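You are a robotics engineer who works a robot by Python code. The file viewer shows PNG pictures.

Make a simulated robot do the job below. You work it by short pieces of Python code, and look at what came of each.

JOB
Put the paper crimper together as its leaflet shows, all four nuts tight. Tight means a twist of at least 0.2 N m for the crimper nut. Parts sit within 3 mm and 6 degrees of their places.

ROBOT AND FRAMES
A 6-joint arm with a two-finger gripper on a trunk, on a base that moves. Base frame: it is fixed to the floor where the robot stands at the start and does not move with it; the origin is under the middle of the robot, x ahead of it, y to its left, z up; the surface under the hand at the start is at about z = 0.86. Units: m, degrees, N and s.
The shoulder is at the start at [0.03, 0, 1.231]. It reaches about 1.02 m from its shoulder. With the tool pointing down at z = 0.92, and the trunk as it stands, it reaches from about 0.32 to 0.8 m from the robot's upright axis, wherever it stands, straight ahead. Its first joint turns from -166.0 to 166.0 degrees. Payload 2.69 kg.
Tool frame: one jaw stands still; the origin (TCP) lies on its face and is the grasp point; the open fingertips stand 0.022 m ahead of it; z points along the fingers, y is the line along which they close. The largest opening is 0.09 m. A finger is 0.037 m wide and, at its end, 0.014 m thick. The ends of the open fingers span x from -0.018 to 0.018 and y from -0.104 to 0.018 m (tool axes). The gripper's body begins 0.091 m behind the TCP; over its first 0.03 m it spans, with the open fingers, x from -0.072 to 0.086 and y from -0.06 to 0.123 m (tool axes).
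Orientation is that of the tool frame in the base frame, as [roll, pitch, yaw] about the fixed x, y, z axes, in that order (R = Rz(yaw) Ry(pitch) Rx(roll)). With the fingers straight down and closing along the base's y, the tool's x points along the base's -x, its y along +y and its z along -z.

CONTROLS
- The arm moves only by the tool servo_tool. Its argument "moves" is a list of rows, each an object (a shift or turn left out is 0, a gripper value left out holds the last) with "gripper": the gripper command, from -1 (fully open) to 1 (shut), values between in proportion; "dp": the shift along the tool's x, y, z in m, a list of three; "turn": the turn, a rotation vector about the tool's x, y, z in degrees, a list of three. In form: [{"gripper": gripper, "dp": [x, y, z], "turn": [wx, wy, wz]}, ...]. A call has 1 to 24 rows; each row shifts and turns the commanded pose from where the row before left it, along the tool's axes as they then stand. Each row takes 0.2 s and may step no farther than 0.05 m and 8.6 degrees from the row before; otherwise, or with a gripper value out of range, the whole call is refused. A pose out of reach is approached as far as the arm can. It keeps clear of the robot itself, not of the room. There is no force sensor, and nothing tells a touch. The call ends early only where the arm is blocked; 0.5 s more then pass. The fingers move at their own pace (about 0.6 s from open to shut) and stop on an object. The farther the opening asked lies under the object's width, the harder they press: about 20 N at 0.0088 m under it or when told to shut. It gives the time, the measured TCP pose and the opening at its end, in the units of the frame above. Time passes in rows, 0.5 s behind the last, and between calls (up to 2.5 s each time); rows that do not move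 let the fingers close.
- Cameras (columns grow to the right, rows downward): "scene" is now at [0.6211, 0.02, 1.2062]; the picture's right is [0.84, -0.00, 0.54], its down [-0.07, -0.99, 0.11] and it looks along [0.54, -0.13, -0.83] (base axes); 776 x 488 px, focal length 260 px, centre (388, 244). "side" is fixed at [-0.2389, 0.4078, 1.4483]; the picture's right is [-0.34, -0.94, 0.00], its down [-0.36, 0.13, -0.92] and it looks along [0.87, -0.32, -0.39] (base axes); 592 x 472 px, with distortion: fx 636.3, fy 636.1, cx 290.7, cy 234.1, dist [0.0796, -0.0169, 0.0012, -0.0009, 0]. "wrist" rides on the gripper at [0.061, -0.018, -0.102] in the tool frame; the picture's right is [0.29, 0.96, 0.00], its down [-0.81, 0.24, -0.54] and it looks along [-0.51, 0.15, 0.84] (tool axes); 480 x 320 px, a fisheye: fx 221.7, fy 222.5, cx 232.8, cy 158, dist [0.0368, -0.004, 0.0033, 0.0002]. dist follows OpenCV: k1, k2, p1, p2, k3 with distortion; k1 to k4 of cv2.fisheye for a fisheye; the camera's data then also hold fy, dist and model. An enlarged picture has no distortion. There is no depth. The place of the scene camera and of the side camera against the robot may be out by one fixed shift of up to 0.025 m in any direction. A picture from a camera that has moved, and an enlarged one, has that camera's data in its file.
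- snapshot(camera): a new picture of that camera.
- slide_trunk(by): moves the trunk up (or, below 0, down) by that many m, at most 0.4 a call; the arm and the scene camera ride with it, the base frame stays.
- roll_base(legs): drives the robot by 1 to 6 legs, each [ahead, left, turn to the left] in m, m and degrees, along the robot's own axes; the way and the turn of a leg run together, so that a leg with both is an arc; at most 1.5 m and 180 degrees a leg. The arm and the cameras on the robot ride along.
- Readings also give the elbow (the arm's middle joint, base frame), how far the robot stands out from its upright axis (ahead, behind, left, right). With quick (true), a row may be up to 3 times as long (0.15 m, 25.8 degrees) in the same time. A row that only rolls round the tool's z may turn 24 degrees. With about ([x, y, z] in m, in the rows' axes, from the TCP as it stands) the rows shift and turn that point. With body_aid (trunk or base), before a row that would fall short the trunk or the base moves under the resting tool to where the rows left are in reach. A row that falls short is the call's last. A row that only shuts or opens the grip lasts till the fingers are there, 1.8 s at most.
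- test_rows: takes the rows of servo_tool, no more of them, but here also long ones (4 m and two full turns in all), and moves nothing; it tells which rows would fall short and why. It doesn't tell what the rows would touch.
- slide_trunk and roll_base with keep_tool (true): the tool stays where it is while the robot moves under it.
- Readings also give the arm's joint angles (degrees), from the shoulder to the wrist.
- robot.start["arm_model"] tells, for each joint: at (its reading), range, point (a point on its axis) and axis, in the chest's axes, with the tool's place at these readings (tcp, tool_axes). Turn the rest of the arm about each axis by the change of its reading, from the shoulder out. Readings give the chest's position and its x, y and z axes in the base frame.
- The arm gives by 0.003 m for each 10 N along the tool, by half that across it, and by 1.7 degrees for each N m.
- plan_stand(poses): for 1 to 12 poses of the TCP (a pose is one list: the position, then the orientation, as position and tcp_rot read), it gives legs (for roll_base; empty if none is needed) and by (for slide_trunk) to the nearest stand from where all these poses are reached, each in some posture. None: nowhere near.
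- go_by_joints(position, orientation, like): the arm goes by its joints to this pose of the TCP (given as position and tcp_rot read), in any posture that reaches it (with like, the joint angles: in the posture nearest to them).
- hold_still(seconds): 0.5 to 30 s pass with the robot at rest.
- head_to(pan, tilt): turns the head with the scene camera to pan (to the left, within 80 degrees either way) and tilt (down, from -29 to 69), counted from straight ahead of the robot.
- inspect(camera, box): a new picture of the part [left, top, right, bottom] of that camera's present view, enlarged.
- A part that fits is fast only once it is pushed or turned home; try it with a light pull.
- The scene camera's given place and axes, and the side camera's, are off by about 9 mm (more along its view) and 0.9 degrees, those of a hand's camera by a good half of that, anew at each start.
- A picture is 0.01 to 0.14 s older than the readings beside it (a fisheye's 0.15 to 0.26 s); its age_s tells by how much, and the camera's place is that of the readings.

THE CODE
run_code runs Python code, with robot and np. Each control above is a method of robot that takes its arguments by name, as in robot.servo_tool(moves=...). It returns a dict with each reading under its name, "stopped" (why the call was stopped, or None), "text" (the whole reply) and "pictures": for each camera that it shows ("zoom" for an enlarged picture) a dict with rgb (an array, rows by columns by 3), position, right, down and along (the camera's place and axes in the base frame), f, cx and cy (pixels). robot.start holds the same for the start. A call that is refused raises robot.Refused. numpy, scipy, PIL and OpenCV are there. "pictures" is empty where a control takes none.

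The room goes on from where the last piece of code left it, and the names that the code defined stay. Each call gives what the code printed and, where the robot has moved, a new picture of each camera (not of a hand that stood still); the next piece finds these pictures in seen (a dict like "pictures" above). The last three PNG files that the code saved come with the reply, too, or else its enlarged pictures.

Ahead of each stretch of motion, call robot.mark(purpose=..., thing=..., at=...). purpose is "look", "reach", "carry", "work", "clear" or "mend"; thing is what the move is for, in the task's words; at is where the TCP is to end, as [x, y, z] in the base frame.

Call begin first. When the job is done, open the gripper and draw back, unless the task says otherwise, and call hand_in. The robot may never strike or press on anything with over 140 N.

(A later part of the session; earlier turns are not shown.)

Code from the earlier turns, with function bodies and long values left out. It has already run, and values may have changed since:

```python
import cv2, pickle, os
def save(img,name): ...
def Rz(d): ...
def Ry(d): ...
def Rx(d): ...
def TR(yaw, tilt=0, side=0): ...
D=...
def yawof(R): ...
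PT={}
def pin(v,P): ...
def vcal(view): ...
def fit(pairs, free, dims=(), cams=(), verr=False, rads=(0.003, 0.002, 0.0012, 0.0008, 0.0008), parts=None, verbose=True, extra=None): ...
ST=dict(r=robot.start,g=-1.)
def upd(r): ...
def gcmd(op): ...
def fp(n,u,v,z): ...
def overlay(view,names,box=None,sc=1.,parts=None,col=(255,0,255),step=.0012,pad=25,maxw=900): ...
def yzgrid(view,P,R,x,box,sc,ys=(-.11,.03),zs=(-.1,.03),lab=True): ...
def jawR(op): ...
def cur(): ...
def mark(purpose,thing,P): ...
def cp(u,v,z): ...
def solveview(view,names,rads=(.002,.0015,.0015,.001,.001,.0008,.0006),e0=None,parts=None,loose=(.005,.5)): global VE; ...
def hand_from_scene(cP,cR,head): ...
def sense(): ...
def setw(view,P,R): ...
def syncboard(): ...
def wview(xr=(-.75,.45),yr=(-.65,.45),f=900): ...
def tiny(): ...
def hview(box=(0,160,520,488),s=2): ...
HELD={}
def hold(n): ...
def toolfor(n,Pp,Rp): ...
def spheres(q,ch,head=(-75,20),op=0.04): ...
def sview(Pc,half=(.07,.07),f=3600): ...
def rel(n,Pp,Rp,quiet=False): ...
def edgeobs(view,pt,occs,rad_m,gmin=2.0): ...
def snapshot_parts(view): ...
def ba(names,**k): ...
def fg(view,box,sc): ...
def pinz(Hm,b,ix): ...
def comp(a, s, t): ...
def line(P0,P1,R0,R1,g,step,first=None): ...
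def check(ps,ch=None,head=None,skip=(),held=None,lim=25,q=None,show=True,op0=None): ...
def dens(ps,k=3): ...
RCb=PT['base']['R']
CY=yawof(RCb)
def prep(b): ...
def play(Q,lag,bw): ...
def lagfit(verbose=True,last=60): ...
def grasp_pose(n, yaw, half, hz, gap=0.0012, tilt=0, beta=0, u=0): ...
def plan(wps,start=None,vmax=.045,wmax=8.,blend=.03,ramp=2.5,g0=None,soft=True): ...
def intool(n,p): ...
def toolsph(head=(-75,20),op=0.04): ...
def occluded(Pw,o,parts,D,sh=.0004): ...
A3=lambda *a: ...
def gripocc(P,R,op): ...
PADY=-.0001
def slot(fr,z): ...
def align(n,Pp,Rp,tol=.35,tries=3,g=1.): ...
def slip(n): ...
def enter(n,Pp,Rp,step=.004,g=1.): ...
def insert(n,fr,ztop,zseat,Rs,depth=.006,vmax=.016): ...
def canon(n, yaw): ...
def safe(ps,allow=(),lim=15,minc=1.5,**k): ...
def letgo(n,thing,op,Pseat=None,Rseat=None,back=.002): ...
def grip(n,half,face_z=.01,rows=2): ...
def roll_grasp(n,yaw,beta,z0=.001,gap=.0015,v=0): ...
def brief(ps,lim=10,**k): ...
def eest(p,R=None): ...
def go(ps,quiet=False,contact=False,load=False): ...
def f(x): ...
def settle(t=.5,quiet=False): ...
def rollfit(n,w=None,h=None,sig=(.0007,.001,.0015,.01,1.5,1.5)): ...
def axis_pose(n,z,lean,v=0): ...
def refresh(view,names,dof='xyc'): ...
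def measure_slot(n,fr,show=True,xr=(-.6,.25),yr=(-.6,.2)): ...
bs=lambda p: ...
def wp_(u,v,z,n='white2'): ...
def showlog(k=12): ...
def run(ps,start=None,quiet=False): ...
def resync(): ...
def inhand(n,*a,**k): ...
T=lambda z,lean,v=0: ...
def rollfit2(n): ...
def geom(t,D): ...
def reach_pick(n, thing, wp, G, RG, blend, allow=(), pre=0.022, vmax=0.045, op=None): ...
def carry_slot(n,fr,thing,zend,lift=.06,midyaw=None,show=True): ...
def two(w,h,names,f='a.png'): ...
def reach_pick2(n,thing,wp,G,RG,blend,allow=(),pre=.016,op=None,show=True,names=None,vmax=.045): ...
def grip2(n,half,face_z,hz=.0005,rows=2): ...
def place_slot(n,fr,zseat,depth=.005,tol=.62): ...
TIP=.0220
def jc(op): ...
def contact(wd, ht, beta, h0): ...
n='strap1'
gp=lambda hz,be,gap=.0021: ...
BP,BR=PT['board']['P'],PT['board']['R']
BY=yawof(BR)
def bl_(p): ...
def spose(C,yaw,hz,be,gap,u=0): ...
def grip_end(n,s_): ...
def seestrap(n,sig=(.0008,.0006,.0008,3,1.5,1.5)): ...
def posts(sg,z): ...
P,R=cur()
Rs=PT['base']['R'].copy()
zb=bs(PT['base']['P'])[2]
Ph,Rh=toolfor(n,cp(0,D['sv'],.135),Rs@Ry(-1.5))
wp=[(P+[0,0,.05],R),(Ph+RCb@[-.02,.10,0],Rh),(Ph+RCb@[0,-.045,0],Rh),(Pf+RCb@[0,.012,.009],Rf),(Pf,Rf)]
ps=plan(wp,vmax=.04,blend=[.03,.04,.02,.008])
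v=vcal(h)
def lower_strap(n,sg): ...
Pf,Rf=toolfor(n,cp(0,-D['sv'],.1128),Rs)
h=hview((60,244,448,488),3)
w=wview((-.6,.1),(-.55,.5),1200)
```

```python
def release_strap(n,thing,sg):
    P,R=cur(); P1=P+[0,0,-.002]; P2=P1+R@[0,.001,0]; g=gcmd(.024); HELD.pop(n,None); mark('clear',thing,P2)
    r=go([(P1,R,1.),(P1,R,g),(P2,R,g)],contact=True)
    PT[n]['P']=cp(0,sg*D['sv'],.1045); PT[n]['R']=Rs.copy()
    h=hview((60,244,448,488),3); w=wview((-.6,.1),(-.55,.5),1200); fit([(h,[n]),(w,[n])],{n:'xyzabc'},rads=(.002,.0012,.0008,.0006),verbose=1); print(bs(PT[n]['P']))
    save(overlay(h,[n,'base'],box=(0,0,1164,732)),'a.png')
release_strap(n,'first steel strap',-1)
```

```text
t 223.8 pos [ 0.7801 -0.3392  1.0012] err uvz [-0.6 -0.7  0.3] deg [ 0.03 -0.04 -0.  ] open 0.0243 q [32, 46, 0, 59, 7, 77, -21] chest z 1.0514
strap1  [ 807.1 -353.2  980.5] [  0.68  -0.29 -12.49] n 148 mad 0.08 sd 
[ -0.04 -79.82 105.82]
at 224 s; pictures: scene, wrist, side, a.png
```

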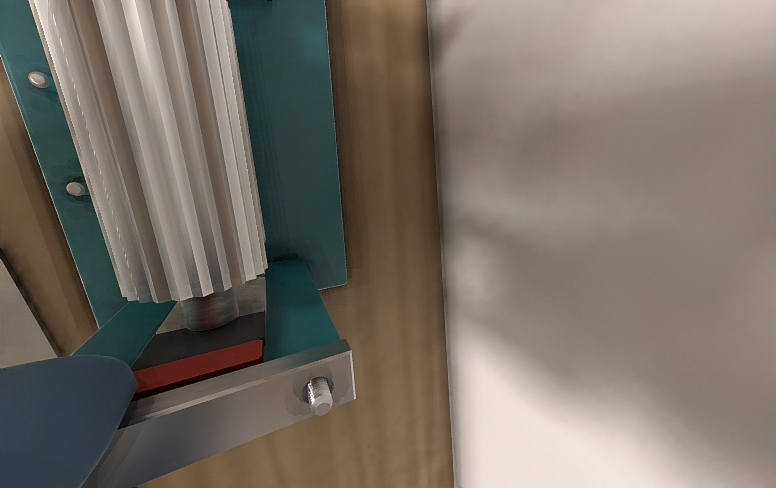

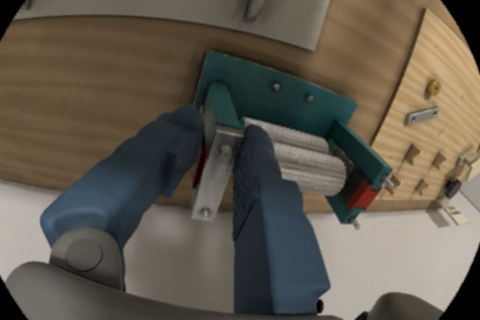

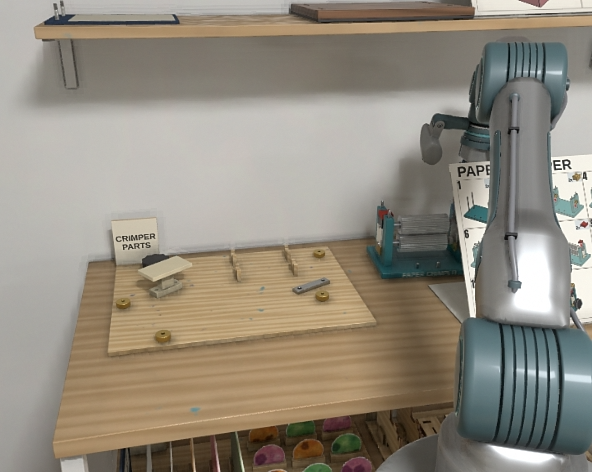

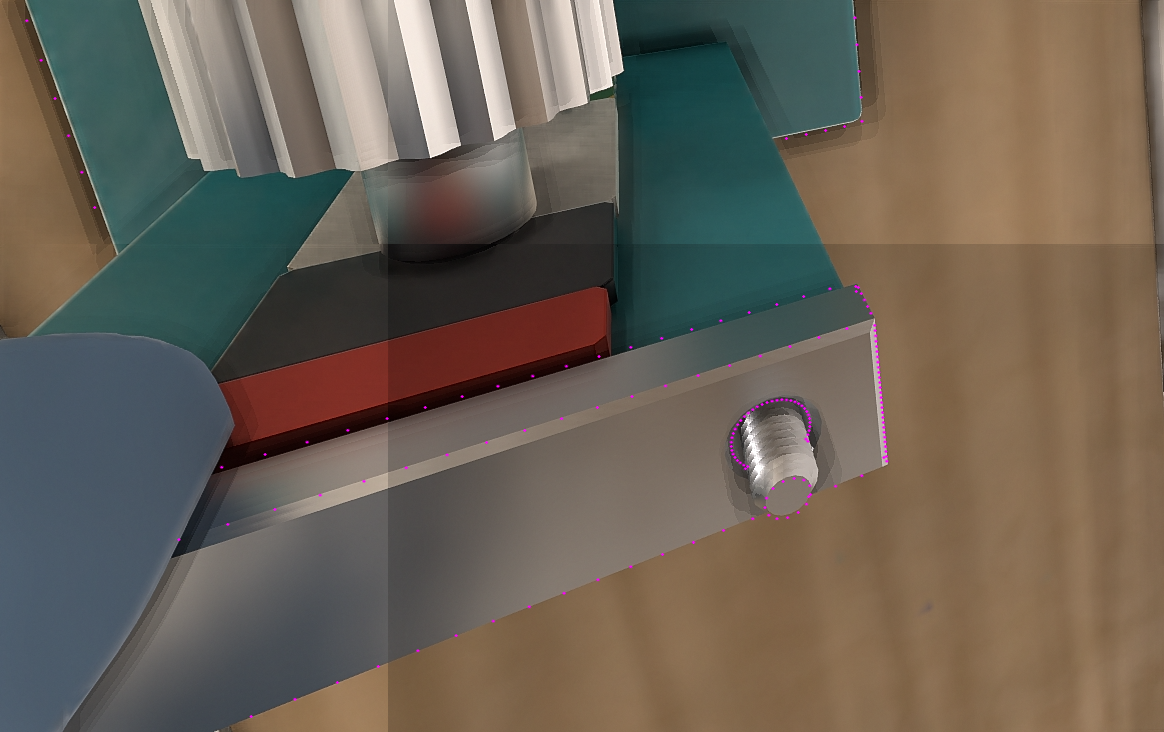

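```python
PT['strap1']['R']=Rs.copy(); PT['strap1']['P']=cp(0,-D['sv'],.1058)
n='strap2'; y=canon(n,106); PT[n]['P'][2]=.8680; C0=PT[n]['P'].copy(); print(bl_(C0),y)
y1=BY+90
for lx in(-.02,-.035,-.05,-.065):
    C1=BP+BR@[lx,-.229+.007,0]; C1[2]=C0[2]
    print(lx,'cage',end=' '); check([(*spose(C1,y1,.0017,14,.0013),gcmd(.016))],lim=25,skip=(n,'board'))
    print(lx,'end',end=' '); check([(*spose(C1,y1,-.006,8,.003,-.029),gcmd(.023))],lim=25,skip=(n,'board'))
```

```text
[-0.02   -0.144   0.0005] 106.37902856379496
-0.02 cage rows 1 ik err 0.0000 q end [  8.  46.  80.  -0.  69. -90.] max dq  {'frA:cam': (1.3, 0), 'base:cam': (5.9, 0), 'red1:cam': (14, 0), 'black1:cam': (18, 0)}
-0.02 end rows 1 ik err 0.0000 q end [ 11.  42.  87.  -1.  59. -93.] max dq  {'frA:cam': (-0.6, 0), 'base:cam': (4.4, 0), 'red1:cam': (21, 0)}
-0.035 cage rows 1 ik err 0.0000 q end [  8.  44.  83.  -0.  67. -90.] max dq  {'frA:cam': (8.2, 0), 'base:cam': (15, 0)}
-0.035 end rows 1 ik err 0.0000 q end [ 11.  41.  90.  -1.  57. -93.] max dq  {'frA:cam': (13, 0), 'base:cam': (19, 0)}
-0.05 cage rows 1 ik err 0.0000 q end [  8.  42.  87.  -0.  65. -90.] max dq  {'frA:cam': (20, 0)}
-0.05 end rows 1 ik err 0.0000 q end [ 11.  39.  94.  -1.  56. -93.] max dq  {}
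-0.065 cage rows 1 ik err 0.0000 q end [  8.  40.  91.  -0.  63. -90.] max dq  {}
-0.065 end rows 1 ik err 0.0000 q end [ 11.  37.  97.  -1.  54. -93.] max dq  {}
at 224 s; pictures: none, as the robot has not moved
```

```python
def bw(lx,ly): p=BP+BR@[lx,ly,0]; p[2]=C0[2]; return p
C1=bw(-.055,-.222)
keys=[(C0,y),(bw(-.0185,-.165),y-4),(bw(-.024,-.192),y-13),(bw(-.040,-.214),y1+3),(C1,y1)]
from scipy.interpolate import CubicSpline
K=np.array([np.r_[c,a] for c,a in keys]); sK=np.r_[0,np.cumsum(np.linalg.norm(np.diff(K[:,:3],axis=0),axis=1))]; sp=CubicSpline(sK/sK[-1],K,bc_type='natural')
ts=[.04,.14,.28,.43,.58,.73,.86,.95,1.]; gl=gcmd(.0138)
drag=[(*spose(sp(t)[:3],sp(t)[3],.0017,14,.0013),gl) for t in ts]
Ph,Rh=spose(C0,y,.0017,14,.0013); check(dens([(Ph,Rh,gl)]+drag,3)[3:],lim=22,held=(n,Rh.T@(C0-Ph),Rh.T@PT[n]['R'],.016))
G,RG=spose(C0,y,.003,14,.0024)
P,R=cur()
wp=[(P+[0,0,.024],R,.024),(cp(-.035,.05,.150),TR(CY+4,3)@Rx(-8),.024),(cp(-.075,.17,.135),TR(CY+40)@Rx(-10),.023),(G+[-.004,0,.075],Rz(-22)@RG,.0225)]
bl=[.008,.03,.04,.03]
ps=plan(wp+[(G+[0,0,.014],RG,.0225)],vmax=.045,blend=bl); print(len(ps)); safe(ps+[(G,RG,ps[-1][2])],allow=('board',n),lim=22)
```

```text
rows 27 ik err 0.0000 q end [  8.  41.  88.  -0.  64. -90.] max dq [1. 0. 1. 0. 0. 1.] {'board/held': (0.5, 0), 'board:mov': (1.1, 0), 'board:fix': (3.1, 26), 'nutA:fix': (8.6, 3), 'cradle0-1:mov': (9.1, 0), 'nutA/held': (15, 15), 'frA:cam': (17, 20)}
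21
rows 44 ik err 0.0000 q end [  -1.   46.   79.   -4.   68. -104.] max dq [2. 1. 3. 1. 2. 3.] {'board:mov': (-0.4, 43), 'base:mov': (1.4, 11), 'strap2:fix': (1.4, 43), 'strap2:mov': (2.7, 43), 'strap1:fix': (3.0, 0), 'board:fix': (4.4, 43), 'cradle0-1:mov': (6.4, 43), 'base:fix': (6.7, 0), 'strap1:mov': (7.3, 0), 'nutA:fix': (8.4, 43), 'red2:fix': (9.9, 0), 'frB:fix': (11, 0), 'red2:mov': (12, 0), 'frB:mov': (14, 0), 'frA:mov': (15, 12), 'leaflet:cam': (16, 1), 'black2:fix': (20, 0), 'black2:mov': (21, 0), 'frA:fix': (21, 9)}
UNSAFE {'base:mov': (1.4, 11)}
at 224 s; pictures: none, as the robot has not moved
```

```python
wp=[(P+[0,0,.026],R,.024),(cp(-.03,.04,.156),TR(CY+3,2)@Rx(-8),.024),(cp(-.055,.14,.156),TR(CY+30,2)@Rx(-9),.023),(G+[-.004,0,.075],Rz(-22)@RG,.0225)]
bl=[.008,.03,.03,.03]
if reach_pick2(n,'second steel strap',wp,G,RG,bl,op=.0225,pre=.014,allow=(n,)):
    w=wview((-.7,.3),(-.7,.4),1000); h=hview((0,160,520,488),2); refresh(h,[n])
    two(w,hview((0,244,388,488),2),[n,'nutA'])
```

```text
rows 44 ik err 0.0000 q end [  -1.   46.   79.   -4.   68. -104.] max dq [2. 1. 2. 1. 1. 3.] {'board:mov': (-0.4, 43), 'strap2:fix': (1.4, 43), 'strap2:mov': (2.7, 43), 'strap1:fix': (2.9, 0), 'board:fix': (4.4, 43), 'cradle0-1:mov': (6.4, 43), 'base:fix': (6.7, 0), 'strap1:mov': (7.4, 0), 'base:mov': (7.7, 2), 'nutA:fix': (8.4, 43), 'red2:fix': (9.9, 0)}
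t 229.0 pos [ 0.7757 -0.0108  0.9065] err uvz [-0.6  0.3  0.2] deg [ 0.23 -0.11 -0.11] open 0.0233 q [0, 44, 0, 80, -4, 69, -104] chest z 1.0532
strap2 [-0.02  0.08  0.  ] 0.48;
at 229 s; pictures: scene, wrist, side, a.png
```

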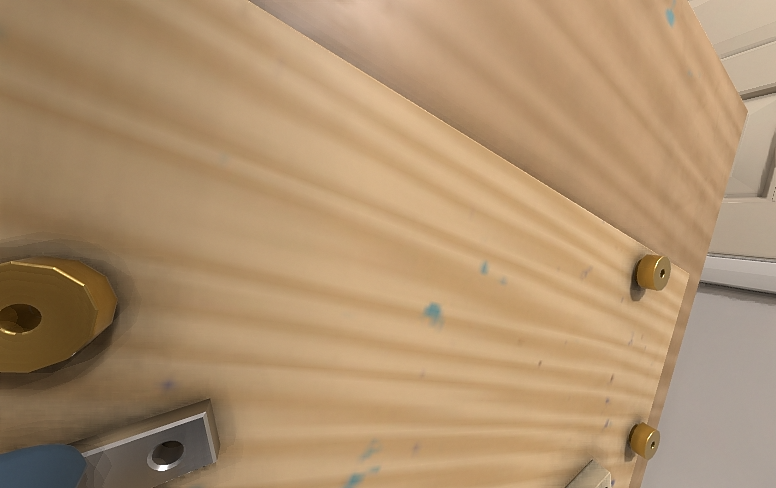

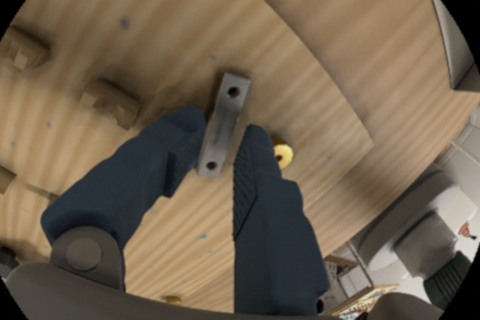

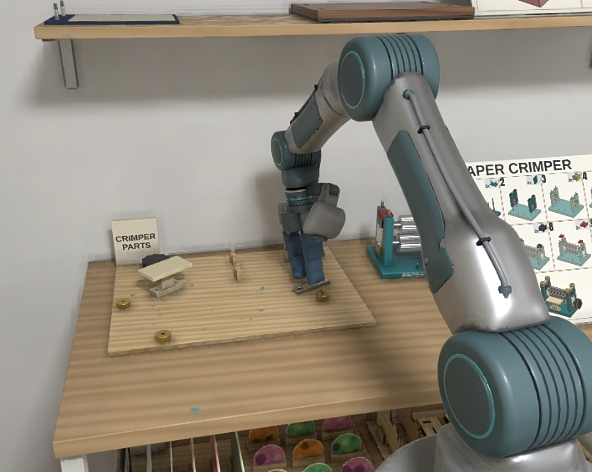

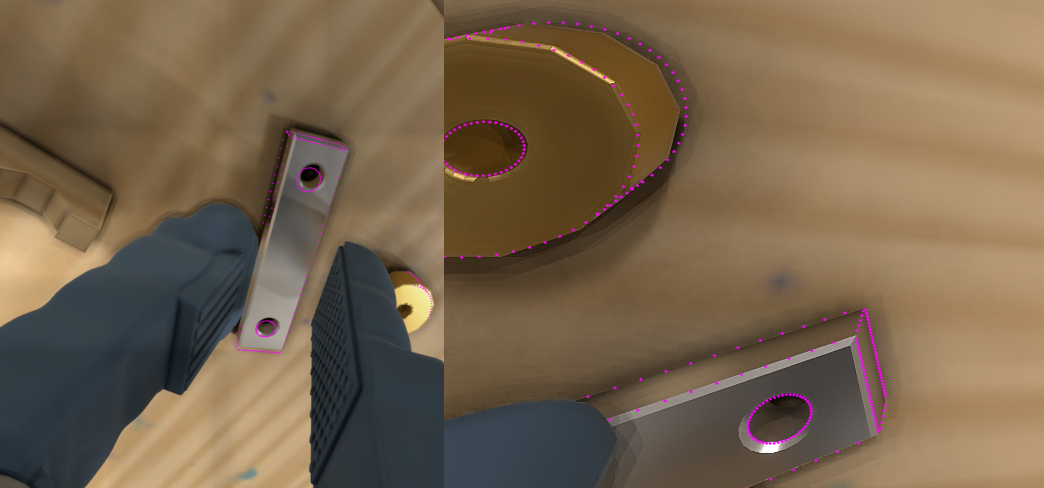

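```python
s=sview(bw(-.07,-.215),half=(.06,.05),f=3800); v=vcal(s); img=cv2.resize(s['rgb'],None,fx=2,fy=2,interpolation=cv2.INTER_CUBIC)
def dots(img,v,pts,sc=1,col=(255,0,255)):
    for p in (pin(v,np.array(pts))+.5)*sc-.5:
        if np.abs(p).max()<1e4: cv2.circle(img,tuple(np.round(p*16).astype(int)),20,col,-1,cv2.LINE_AA,4)
    return img
E=[bw(x,-.229) for x in np.arange(-.169,.169,.01)]
save(dots(img,v,E,2),'a.png')
w=wview((-.2,1.2),(-1.0,.1),700); save(dots(w['rgb'].copy(),vcal(w),E),'b.png')
s=sview(PT['nutC']['P'],half=(.03,.02),f=3800); save(cv2.resize(s['rgb'],None,fx=4,fy=4,interpolation=cv2.INTER_CUBIC),'c.png')
```

```text
at 229 s; pictures: a.png, b.png, c.png
```

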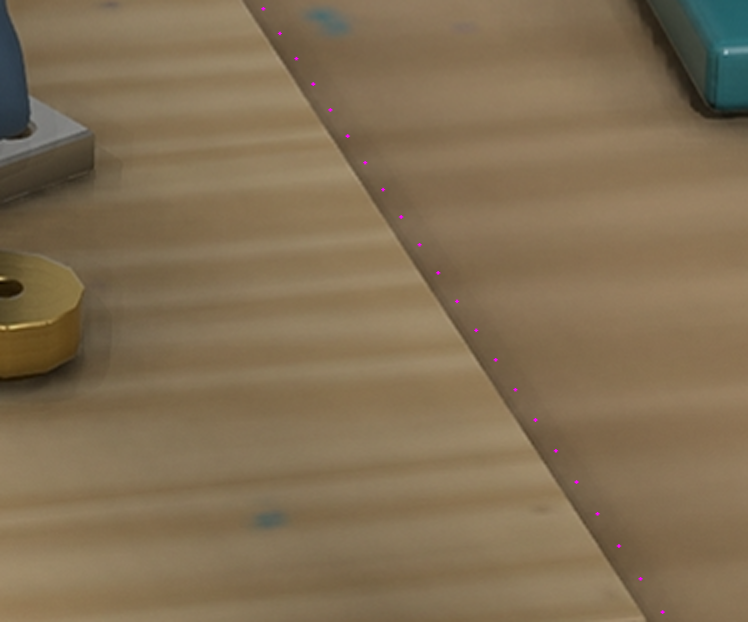

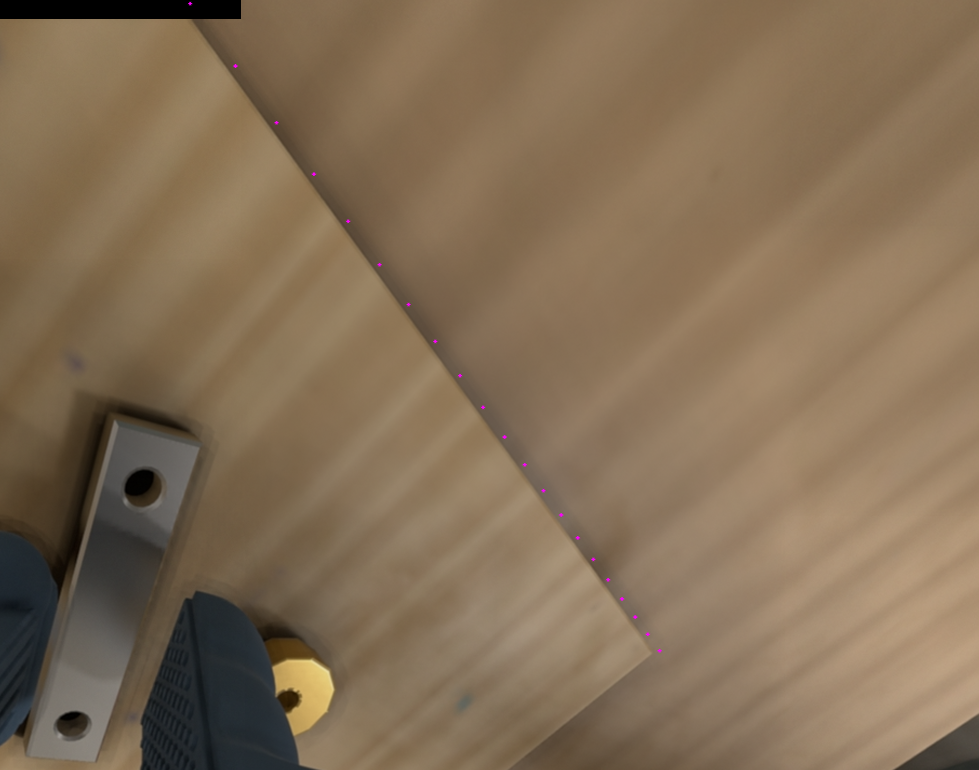

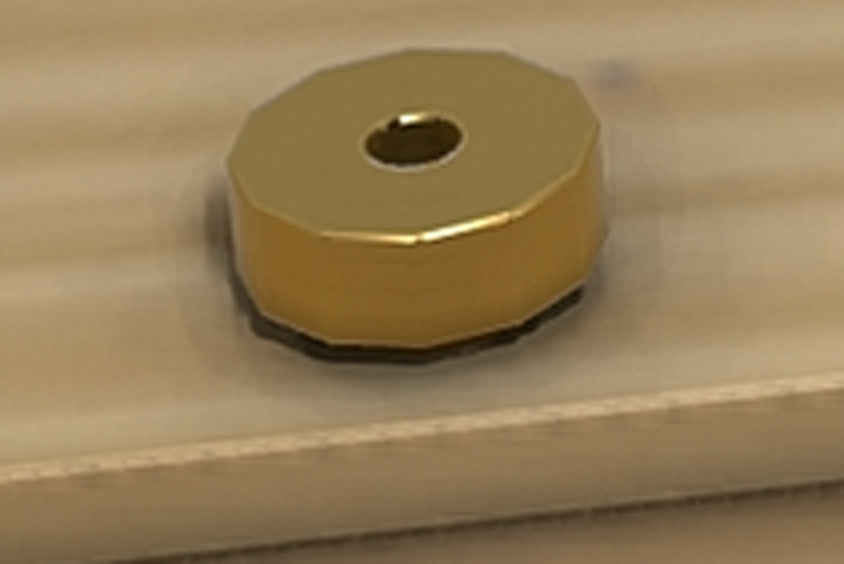

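```python
y=yawof(PT[n]['R'])-.25; C0=PT[n]['P'].copy(); C1=bw(-.055,-.2200)
keys=[(C0,y),(bw(-.0185,-.165),y-4),(bw(-.024,-.191),y-13),(bw(-.040,-.212),y1+3),(C1,y1)]
K=np.array([np.r_[c,a] for c,a in keys]); sK=np.r_[0,np.cumsum(np.linalg.norm(np.diff(K[:,:3],axis=0),axis=1))]; sp=CubicSpline(sK/sK[-1],K,bc_type='natural')
gl=gcmd(.0142); g=ST['g']
ps=[(*spose(C0,y,.009,14,.0024),g),(*spose(C0,y,.0035,14,.0022),g),(*spose(C0,y,.0016,14,.0018),g),(*spose(C0,y,.0014,14,.0013),gl),(*spose(C0,y,.0014,14,.0013),gl)]
go(ps,contact=True); P,R=cur(); print('tip',((P+R@[0,PADY,TIP])[2]-C0[2])*1000,intool(n,(0,D['sW'],D['sH']-.001)))
if ST['r']['opening']<.0185:
    drag=[(*spose(sp(t)[:3],sp(t)[3],.0015,14,.0013),gl) for t in ts]
    mark('work','second steel strap',drag[-1][0]); go(drag,contact=True)
    PT[n]['P']=C1.copy(); PT[n]['R']=Rz(y1)
h=hview((0,300,400,488),3); w=wview((-.6,.25),(-.7,.4),1100); two(w,hview((0,244,388,488),2),[n])
```

```text
t 230.7 pos [ 0.777  -0.0111  0.8913] err uvz [-0.2 -0.2  0.5] deg [ 0.18 -0.04  0.15] open 0.0154 q [-1, 45, 0, 80, -4, 68, -104] chest z 1.0532
tip 1.9079940757078528 [ 0.0224 -0.6422 17.6896]
t 232.9 pos [ 0.7311 -0.0787  0.8907] err uvz [-1.   0.3 -0.1] deg [ 0.17 -0.08  0.13] open 0.0164 q [8, 41, 0, 89, 0, 64, -90] chest z 1.0532
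at 233 s; pictures: scene, wrist, side, a.png
```

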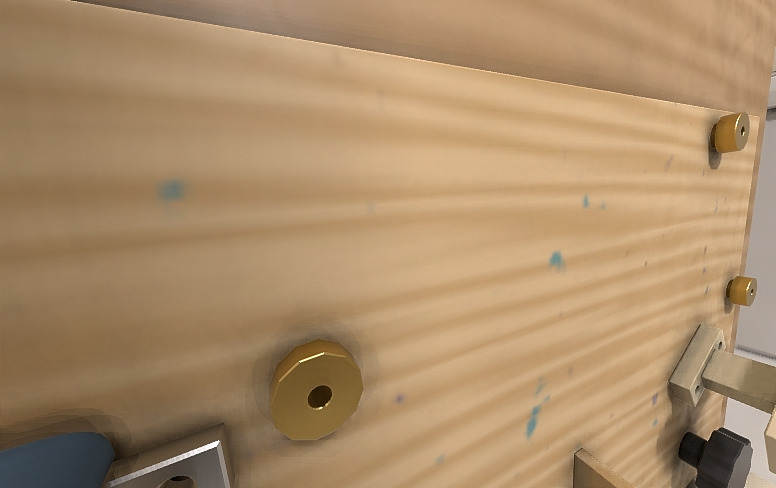

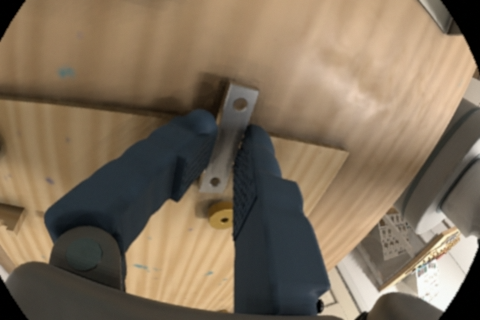

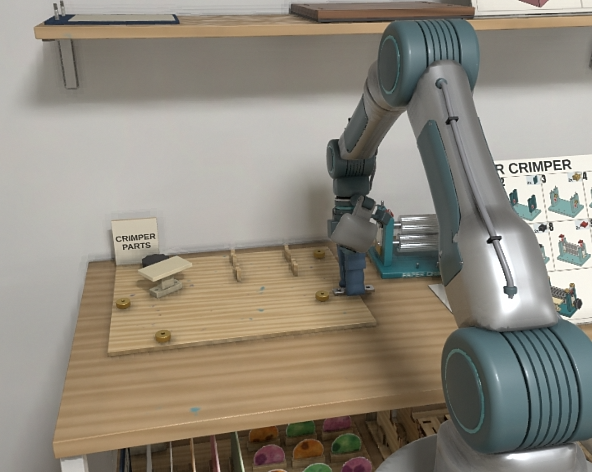

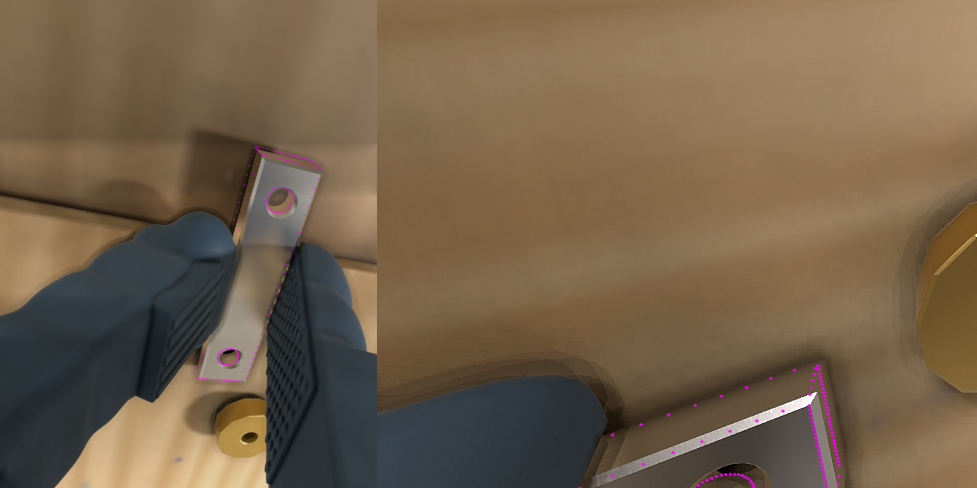

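```python
KV4=hview((620,380,776,488),5); NV1=hview((680,90,776,320),5)
h=hview((60,320,400,488),3); w=wview((-.6,.25),(-.7,.4),1100); refresh(h,['nutA'])
fit([(h,[n]),(w,[n])],{n:'xyc'},rads=(.002,.0012,.0008,.0006),verbose=1)
y=yawof(PT[n]['R']); C=PT[n]['P'].copy(); inside=.227+bl_(C)[1]; s_=-(inside+.0185+.003); print('inside',inside,'s',s_,y)
g=gcmd(.0235)
ps=[(*spose(C,y,.0032,14,.0021),g),(*spose(C,y,.0036,13,.0024,s_*.15),g),(*spose(C,y,.003,11,.0024,s_*.6),g),(*spose(C,y,.0025,9.5,.0024,s_*.93),g),(*spose(C,y,.0015,8.5,.0027,s_),g),(*spose(C,y,-.003,8,.003,s_),g),(*spose(C,y,-.0063,8,.003,s_),g)]
if safe(ps,allow=('board',n),lim=20) and .004<inside<.0095:
    mark('reach','second steel strap',ps[-1][0]); go(ps)
    P,R=cur(); th=((P+R@[0,PADY,TIP])[2]-PT[n]['P'][2])*1000; print('tip height',th,'top edge',intool(n,(s_,D['sW'],D['sH']-.001)))
    h=hview((0,300,400,488),3); w=wview((-.6,.25),(-.7,.4),1100); two(w,hview((60,244,448,488),2),[n])
save(KV4['rgb'],'b.png')
```

```text
nutA [0.1  0.09 0.  ] 0.0; 
strap2  [736.3 -79.5 868. ] [ 0.    0.   82.03] n 110 mad 0.16 sd 
inside 0.007421986488599125 s -0.028921986488599123 82.03092180667169
rows 14 ik err 0.0000 q end [ 11.  38.  95.  -1.  55. -93.] max dq [1. 1. 1. 0. 1. 1.] {'board:mov': (-0.6, 1), 'strap2:mov': (0.1, 0), 'strap2:fix': (0.7, 0), 'board:fix': (2.0, 13)}
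t 234.7 pos [ 0.7238 -0.1071  0.8826] err uvz [ 0.5 -0.2 -0.9] deg [-0.03  0.36  0.12] open 0.0232 q [11, 38, 0, 95, -1, 55, -93] chest z 1.0525
tip height -7.200161566347618 top edge [-0.2413 -0.8398  8.588 ]
at 235 s; pictures: scene, wrist, side, a.png, b.png
```

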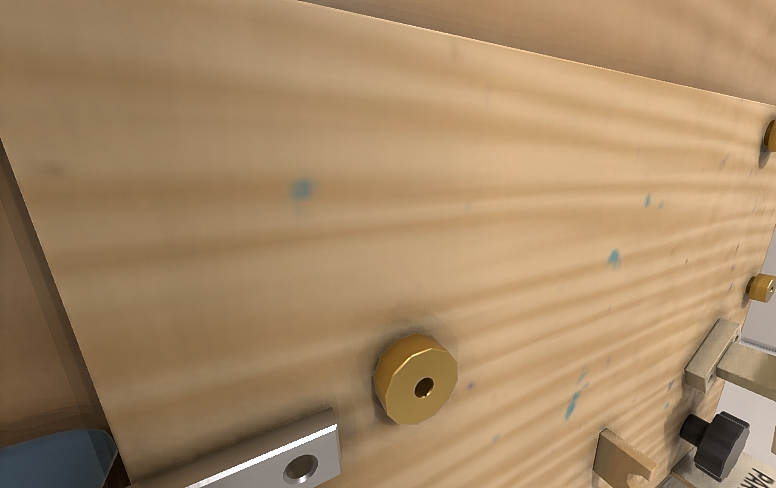

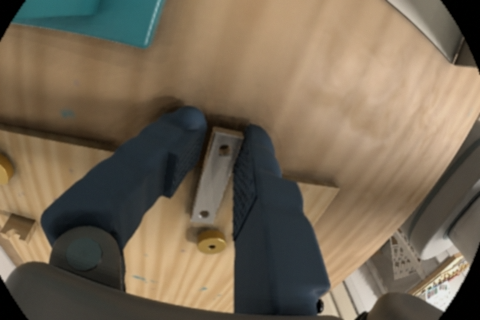

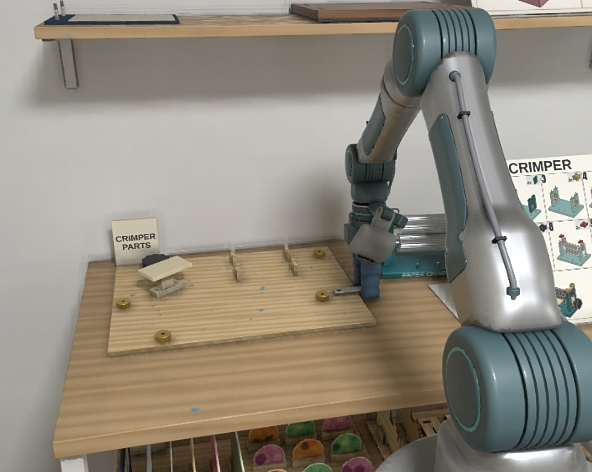

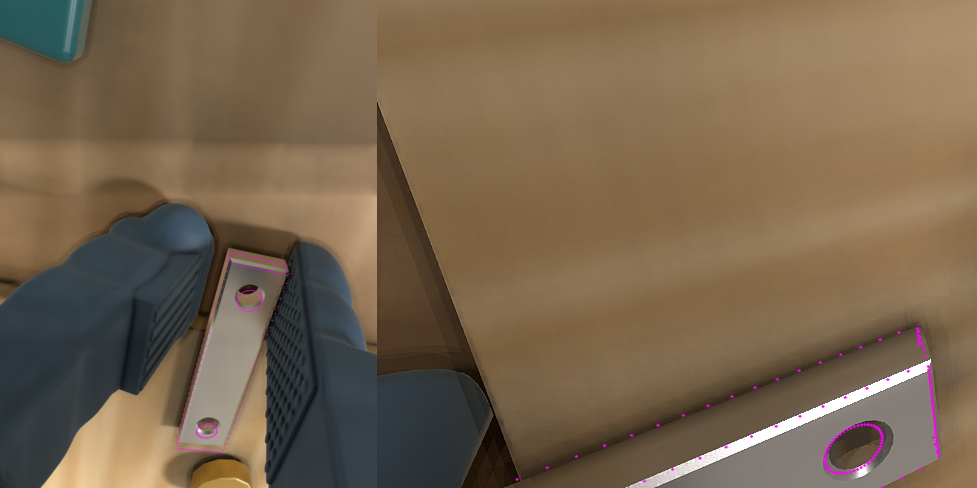

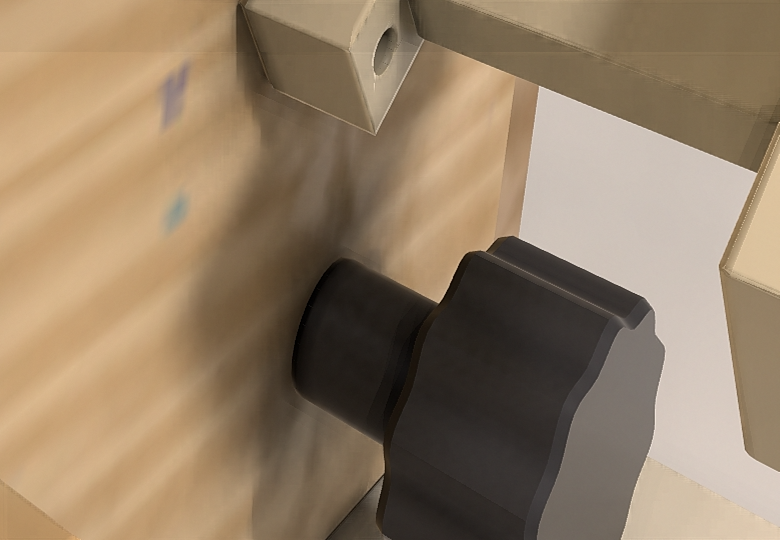

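```python
KV5=hview((640,380,776,488),6); NV2=hview((700,100,776,320),5)
P,R=cur(); d=intool(n,(s_,D['sW'],D['sH']-.001)); ydir=R[:,1]*[1,1,0]; ydir/=np.linalg.norm(ydir); Pg=P+ydir*(d[1]/1000-PADY+.0003)+[0,0,.0005]
r=go([(Pg,R,1.),(Pg,R,1.),(Pg,R,1.)],contact=True)
if r['opening']>.01745: r=upd(robot.hold_still(seconds=.7)); print(r['opening']); sense()
hold(n); w,h=seestrap(n,sig=(.001,.001,.001,3,2,2))
if .016<r['opening']<.01755:
    P,R=cur(); mark('carry','second steel strap',toolfor(n,cp(0,D['sv'],.111),Rs)[0]); go([(P+[0,0,.004],R,1.)])
h=hview((0,300,400,488),3); save(overlay(h,[n],box=(0,0,1200,564)),'a.png')
```

```text
t 235.3 pos [ 0.7238 -0.1069  0.8828] err uvz [-0.5  0.2 -0.3] deg [ 0.01 -0.11  0.  ] open 0.0177 q [11, 38, 0, 95, -1, 55, -93] chest z 1.0525
0.0177
strap2  [735.7 -79.3 868.4] [ 0.67  0.3  81.8 ] n 130 mad 0.10 sd [ 0.14  0.15  0.2   6.33 19.01  4.49]
moved in hand mm [-0.1   0.74 -0.26] deg [-0.67  0.26  0.28]
[-28.912  -10.0802  13.0953] [ 0.6714  0.3025 81.7967]
at 236 s; pictures: scene, wrist, side, a.png
```

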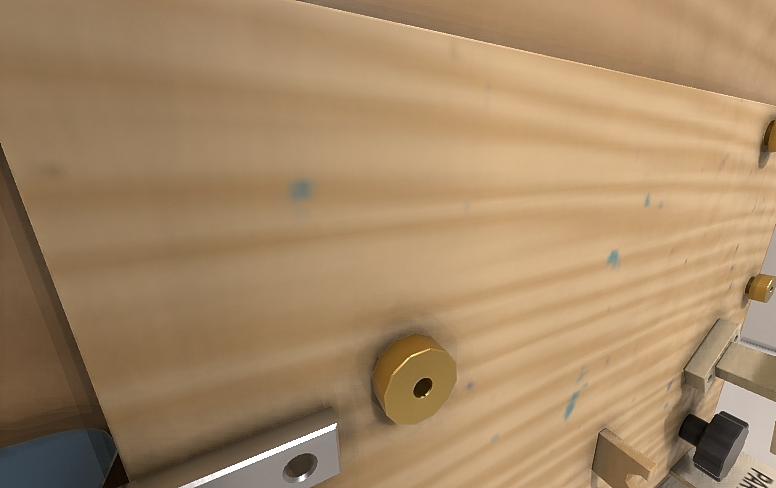

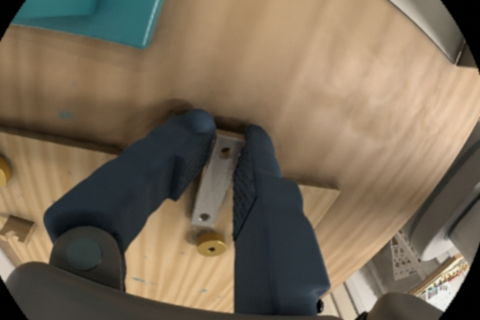

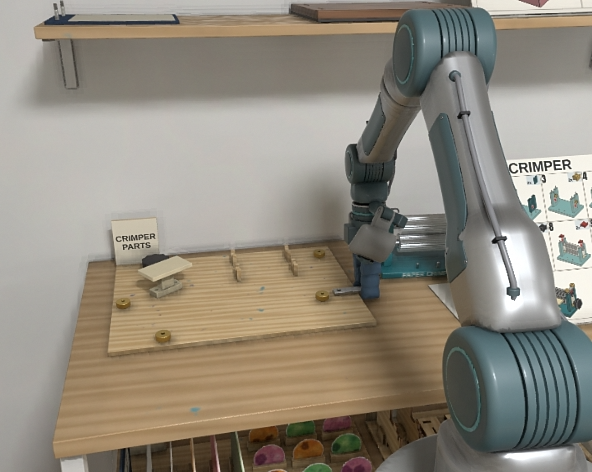

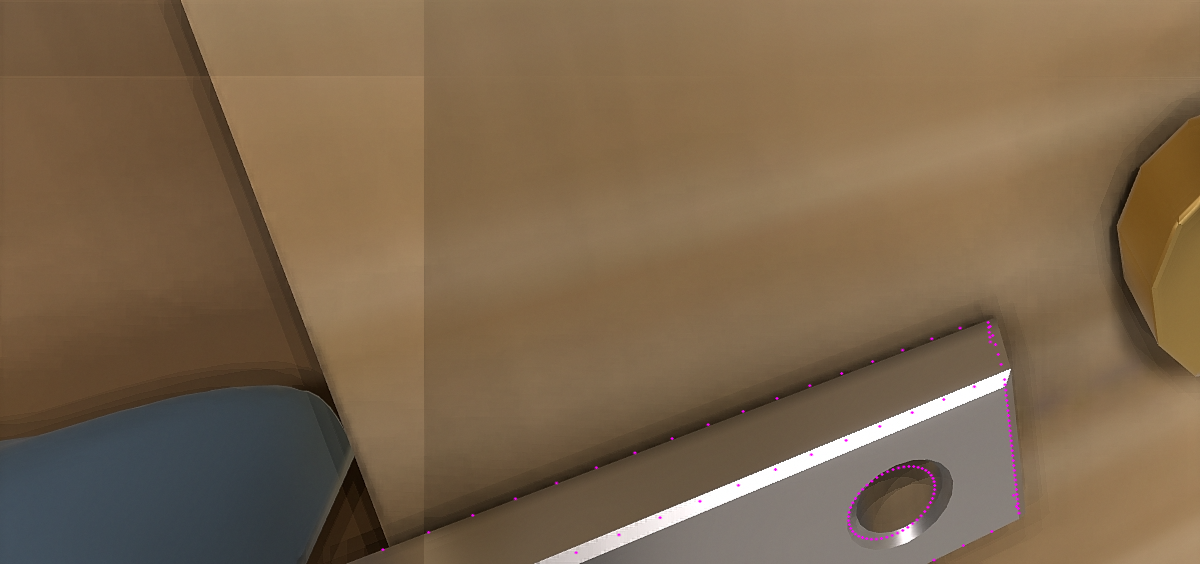

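```python
P,R=cur(); mark('carry','second steel strap',toolfor(n,cp(0,D['sv'],.111),Rs)[0]); r=go([(P+[0,0,.0022],R,1.)])
h=hview((0,300,400,488),3); save(overlay(h,[n],box=(0,0,1200,564)),'a.png'); w,h=seestrap(n,sig=(.001,.001,.002,3,2,2))
```

```text
t 236.6 pos [ 0.7236 -0.1072  0.8843] err uvz [ 0.  -0.4 -0.7] deg [ 0.   -0.02 -0.  ] open 0.0177 q [11, 38, 0, 95, -1, 55, -93] chest z 1.0525
strap2  [735.5 -79.7 869.9] [ 0.97  0.3  81.8 ] n 130 mad 0.10 sd [ 0.14  0.15  0.21  6.37 19.12  4.47]
moved in hand mm [-0.    0.04  0.01] deg [-0.32 -0.   -0.  ]
[-28.9142 -10.0366  13.1059] [ 0.9736  0.2955 81.7997]
at 237 s; pictures: scene, wrist, side, a.png
```

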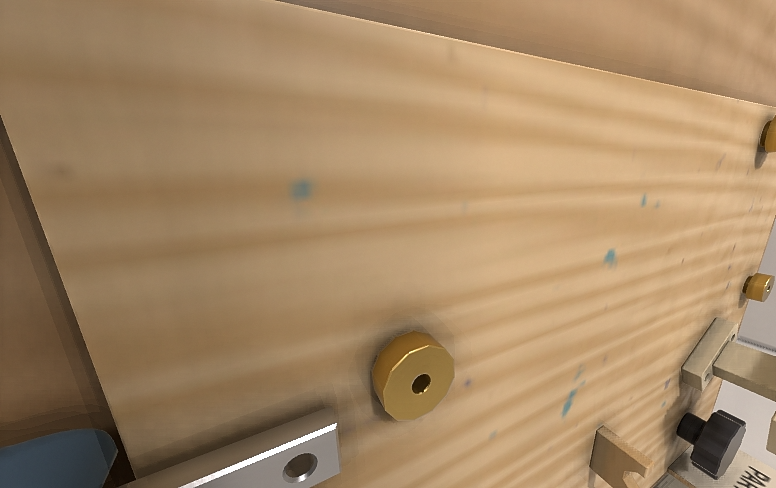

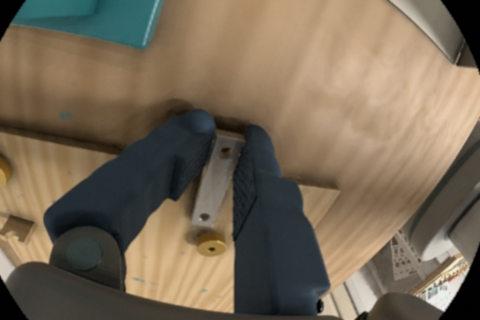

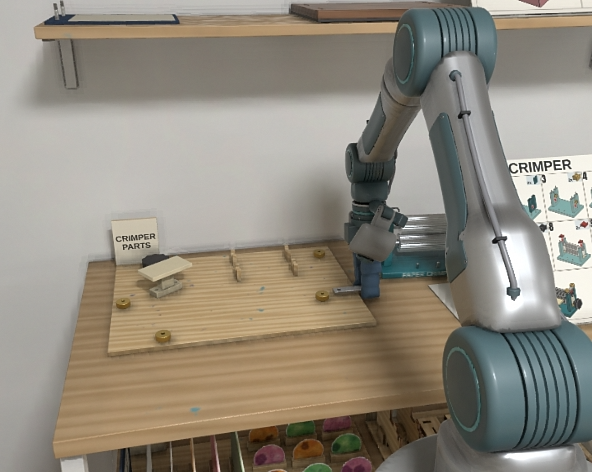

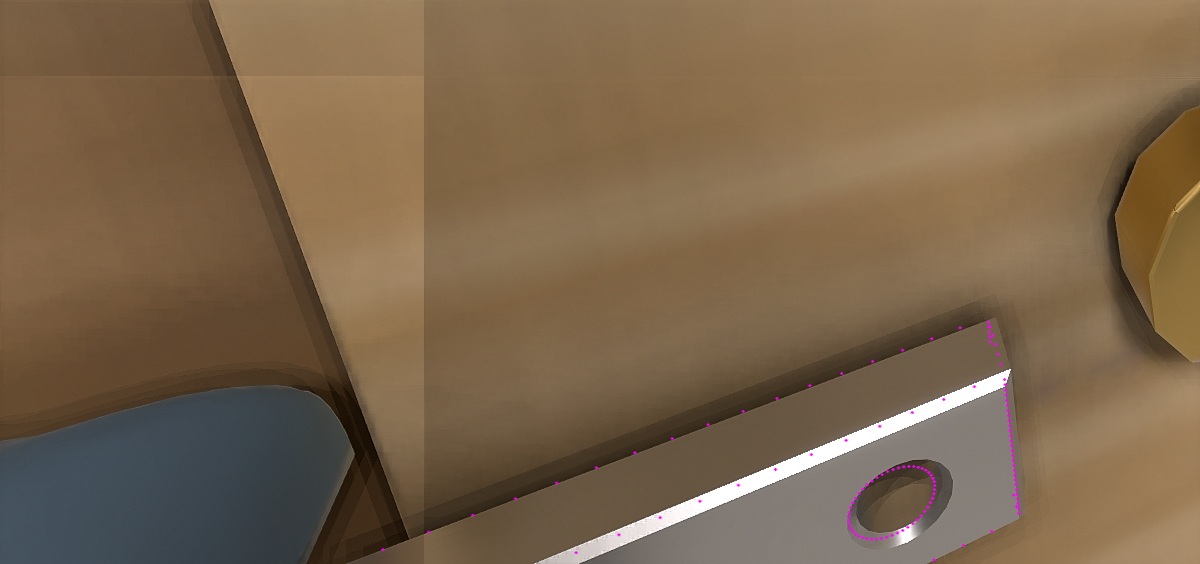

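```python
P,R=cur(); Pf,Rf=toolfor(n,cp(0,D['sv'],.1206+.0045),Rs)
wp=[(P+[0,0.003,.04],R),(Pf+RCb@[-.045,.065,.0],Rz(42)@Rf),(Pf+RCb@[-.005,.025,.011],Rz(6)@Rf),(Pf+[0,0,.008],Rf),(Pf,Rf)]
ps=plan(wp,vmax=.04,blend=[.02,.04,.015,.004]); print(len(ps))
if safe(ps,allow=('board',),held=n,lim=22,minc=4):
    go(ps); w,h=seestrap(n,sig=(.0005,.0004,.0005,1.5,1,.7)); rel(n,cp(0,D['sv'],.1206),Rs)
    h=hview((60,244,448,488),3); w=wview((-.6,.1),(-.55,.5),1200)
    img=overlay(h,[n,'base','frA'],box=(0,0,1164,732)); save(dots(img,vcal(h),[cp(.029,D['sv'],z) for z in(.104,.108,.112)],col=(0,255,0)),'a.png'); save(overlay(w,[n,'base','frA'],box=(0,0,*w['rgb'].shape[1::-1]),sc=.7),'b.png')
```

```text
16
rows 32 ik err 0.0000 q end [19. 41. 69.  8. 72. -9.] max dq [1. 1. 1. 1. 2. 4.] {'board:fix': (5.3, 0), 'base:mov': (6.5, 31), 'board:mov': (7.6, 0), 'base:fix': (8.2, 31), 'base/held': (8.2, 31), 'board/held': (9.8, 0), 'nutA/held': (14, 0), 'red1:fix': (14, 31), 'frA:fix': (15, 31), 'frA:mov': (16, 31), 'red1:mov': (16, 31), 'frA/held': (21, 31), 'red1/held': (21, 31)}
t 240.3 pos [ 0.8169 -0.1835  1.0126] err uvz [ 0.3 -0.3 -1.3] deg [-0.13 -0.11 -0.04] open 0.0177 q [19, 40, 0, 69, 8, 71, -8] chest z 1.0522
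strap2  [ 843.7 -197.9  998.3] [ -0.18  -0.24 -13.07] n 142 mad 0.08 sd [ 0.13  0.11  0.17 14.79  6.15  3.78]
moved in hand mm [-0.25  0.09  0.24] deg [ 0.08 -0.11 -0.01]
[-29.1631  -9.9487  13.3441] [ -0.1816  -0.2431 -13.0694]
strap2 off target (u,v,z) mm [ 0.6  -0.27  3.01] deg [-0.18 -0.24 -0.05]
at 240 s; pictures: scene, wrist, side, a.png, b.png
```

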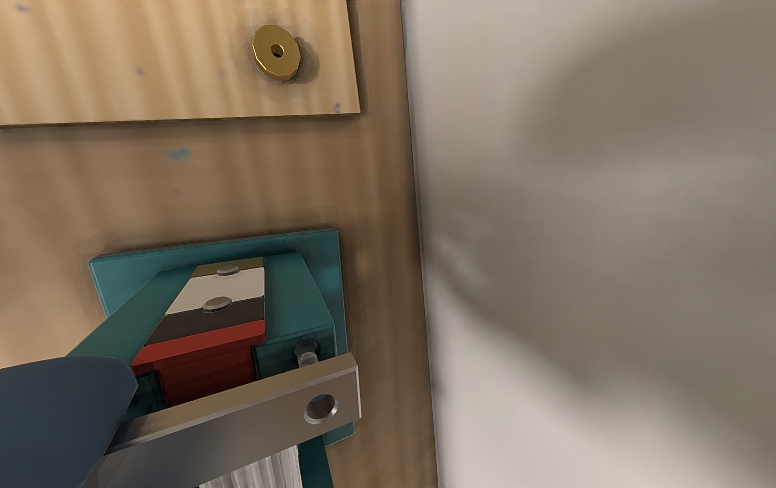

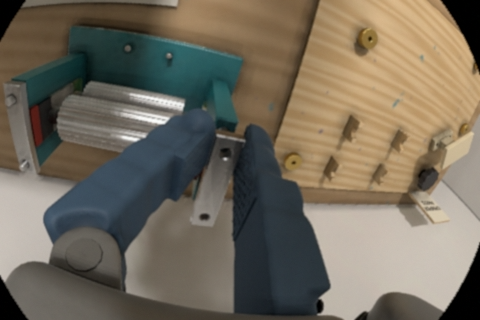

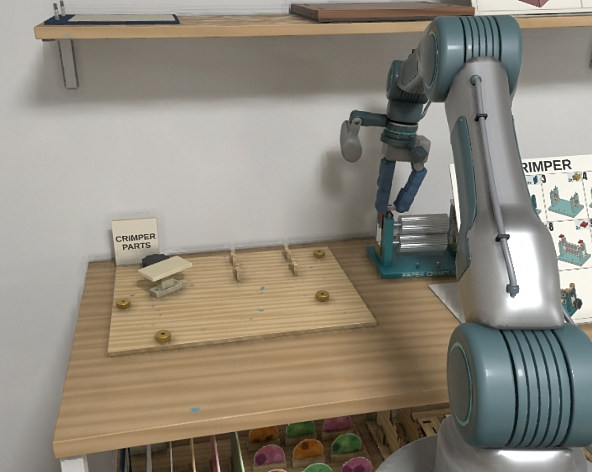

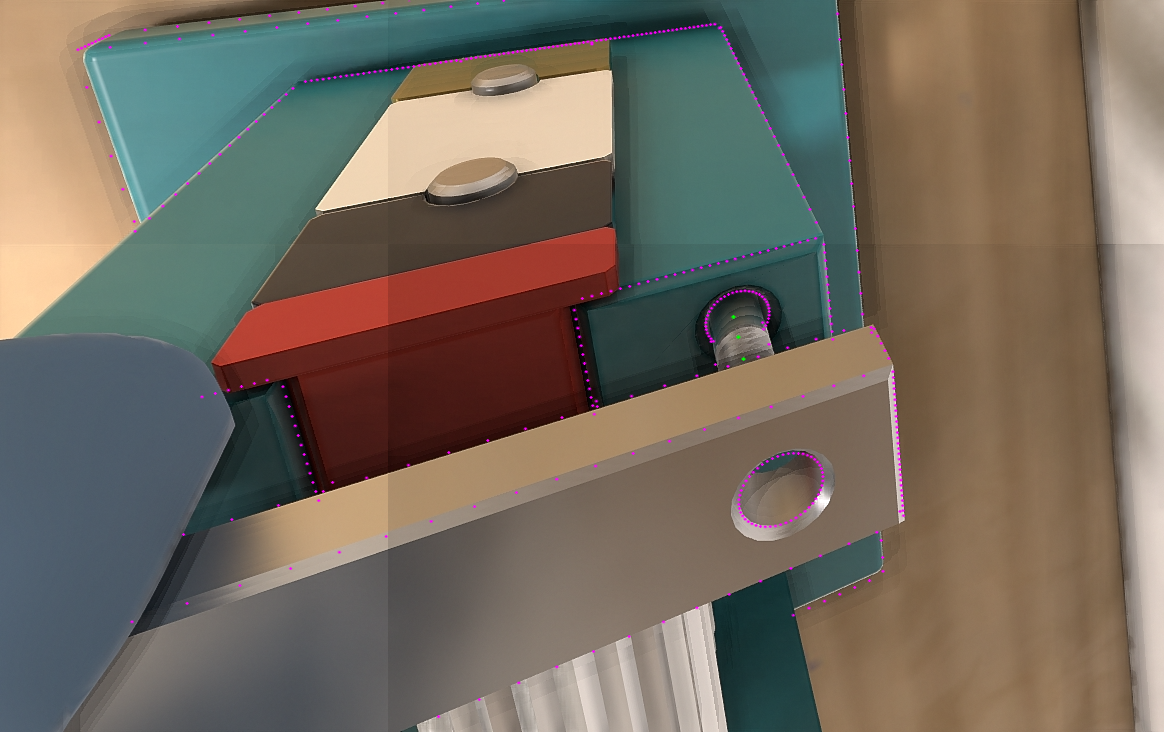

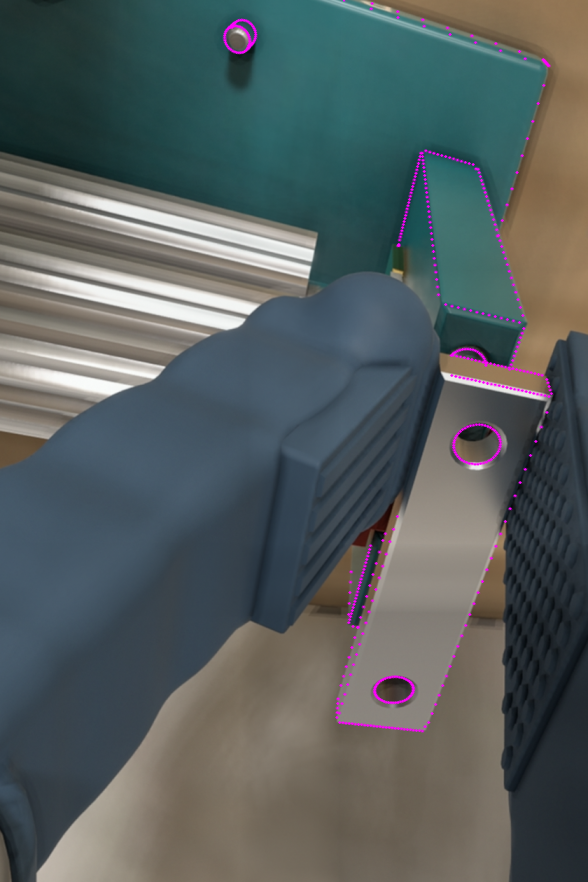

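```python
def lower_strap2(n,sg,zend):
    T=lambda z: cp(0.0002,sg*D['sv'],z)
    enter(n,T(.1172),Rs,step=.003); seestrap(n,sig=(.0006,.0005,.002,2,3,1)); d,a=rel(n,T(.1172),Rs)
    if d[2]>1.2 or abs(a[1])>1.5: print('NOT ON'); return False
    enter(n,T(zend),Rs,step=.003); seestrap(n,sig=(.0006,.0005,.002,2,3,1)); d,a=rel(n,T(zend),Rs); return True
ok=lower_strap2(n,1,.1138); print(ok)
h=hview((60,244,448,488),3); save(overlay(h,[n,'base','frA'],box=(0,0,1164,732),sc=.7),'a.png')
```

```text
t 241.3 pos [ 0.8166 -0.1838  1.0058] err uvz [ 0.1 -0.6 -0.6] deg [-0.1  -0.04 -0.02] open 0.0177 q [19, 40, 0, 70, 8, 71, -9] chest z 1.0522
strap2  [ 843.4 -198.2  991.3] [ -0.11  -0.17 -13.06] n 145 mad 0.07 sd [ 0.13  0.11  0.18 15.98  6.49  3.97]
moved in hand mm [-0.04  0.02  0.06] deg [ 0.02 -0.1   0.  ]
[-29.207   -9.9327  13.4047] [ -0.1119  -0.1666 -13.0559]
strap2 off target (u,v,z) mm [ 0.16 -0.58 -0.57] deg [-0.11 -0.17 -0.03]
t 241.8 pos [ 0.8172 -0.1839  1.0026] err uvz [ 0.7 -0.6 -0.5] deg [ 0.04 -0.    0.01] open 0.0177 q [19, 41, 0, 70, 8, 71, -9] chest z 1.0522
strap2  [ 844.  -198.2  988. ] [  0.03  -0.01 -12.97] n 145 mad 0.07 sd [ 0.13  0.11  0.18 16.    6.48  3.96]
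moved in hand mm [-0.01  0.03  0.01] deg [ 0.01 -0.01 -0.04]
[-29.2219  -9.9061  13.4171] [  0.0314  -0.0052 -12.9682]
strap2 off target (u,v,z) mm [ 0.76 -0.52 -0.48] deg [ 0.03 -0.01  0.05]
True
at 242 s; pictures: scene, wrist, side, a.png
```

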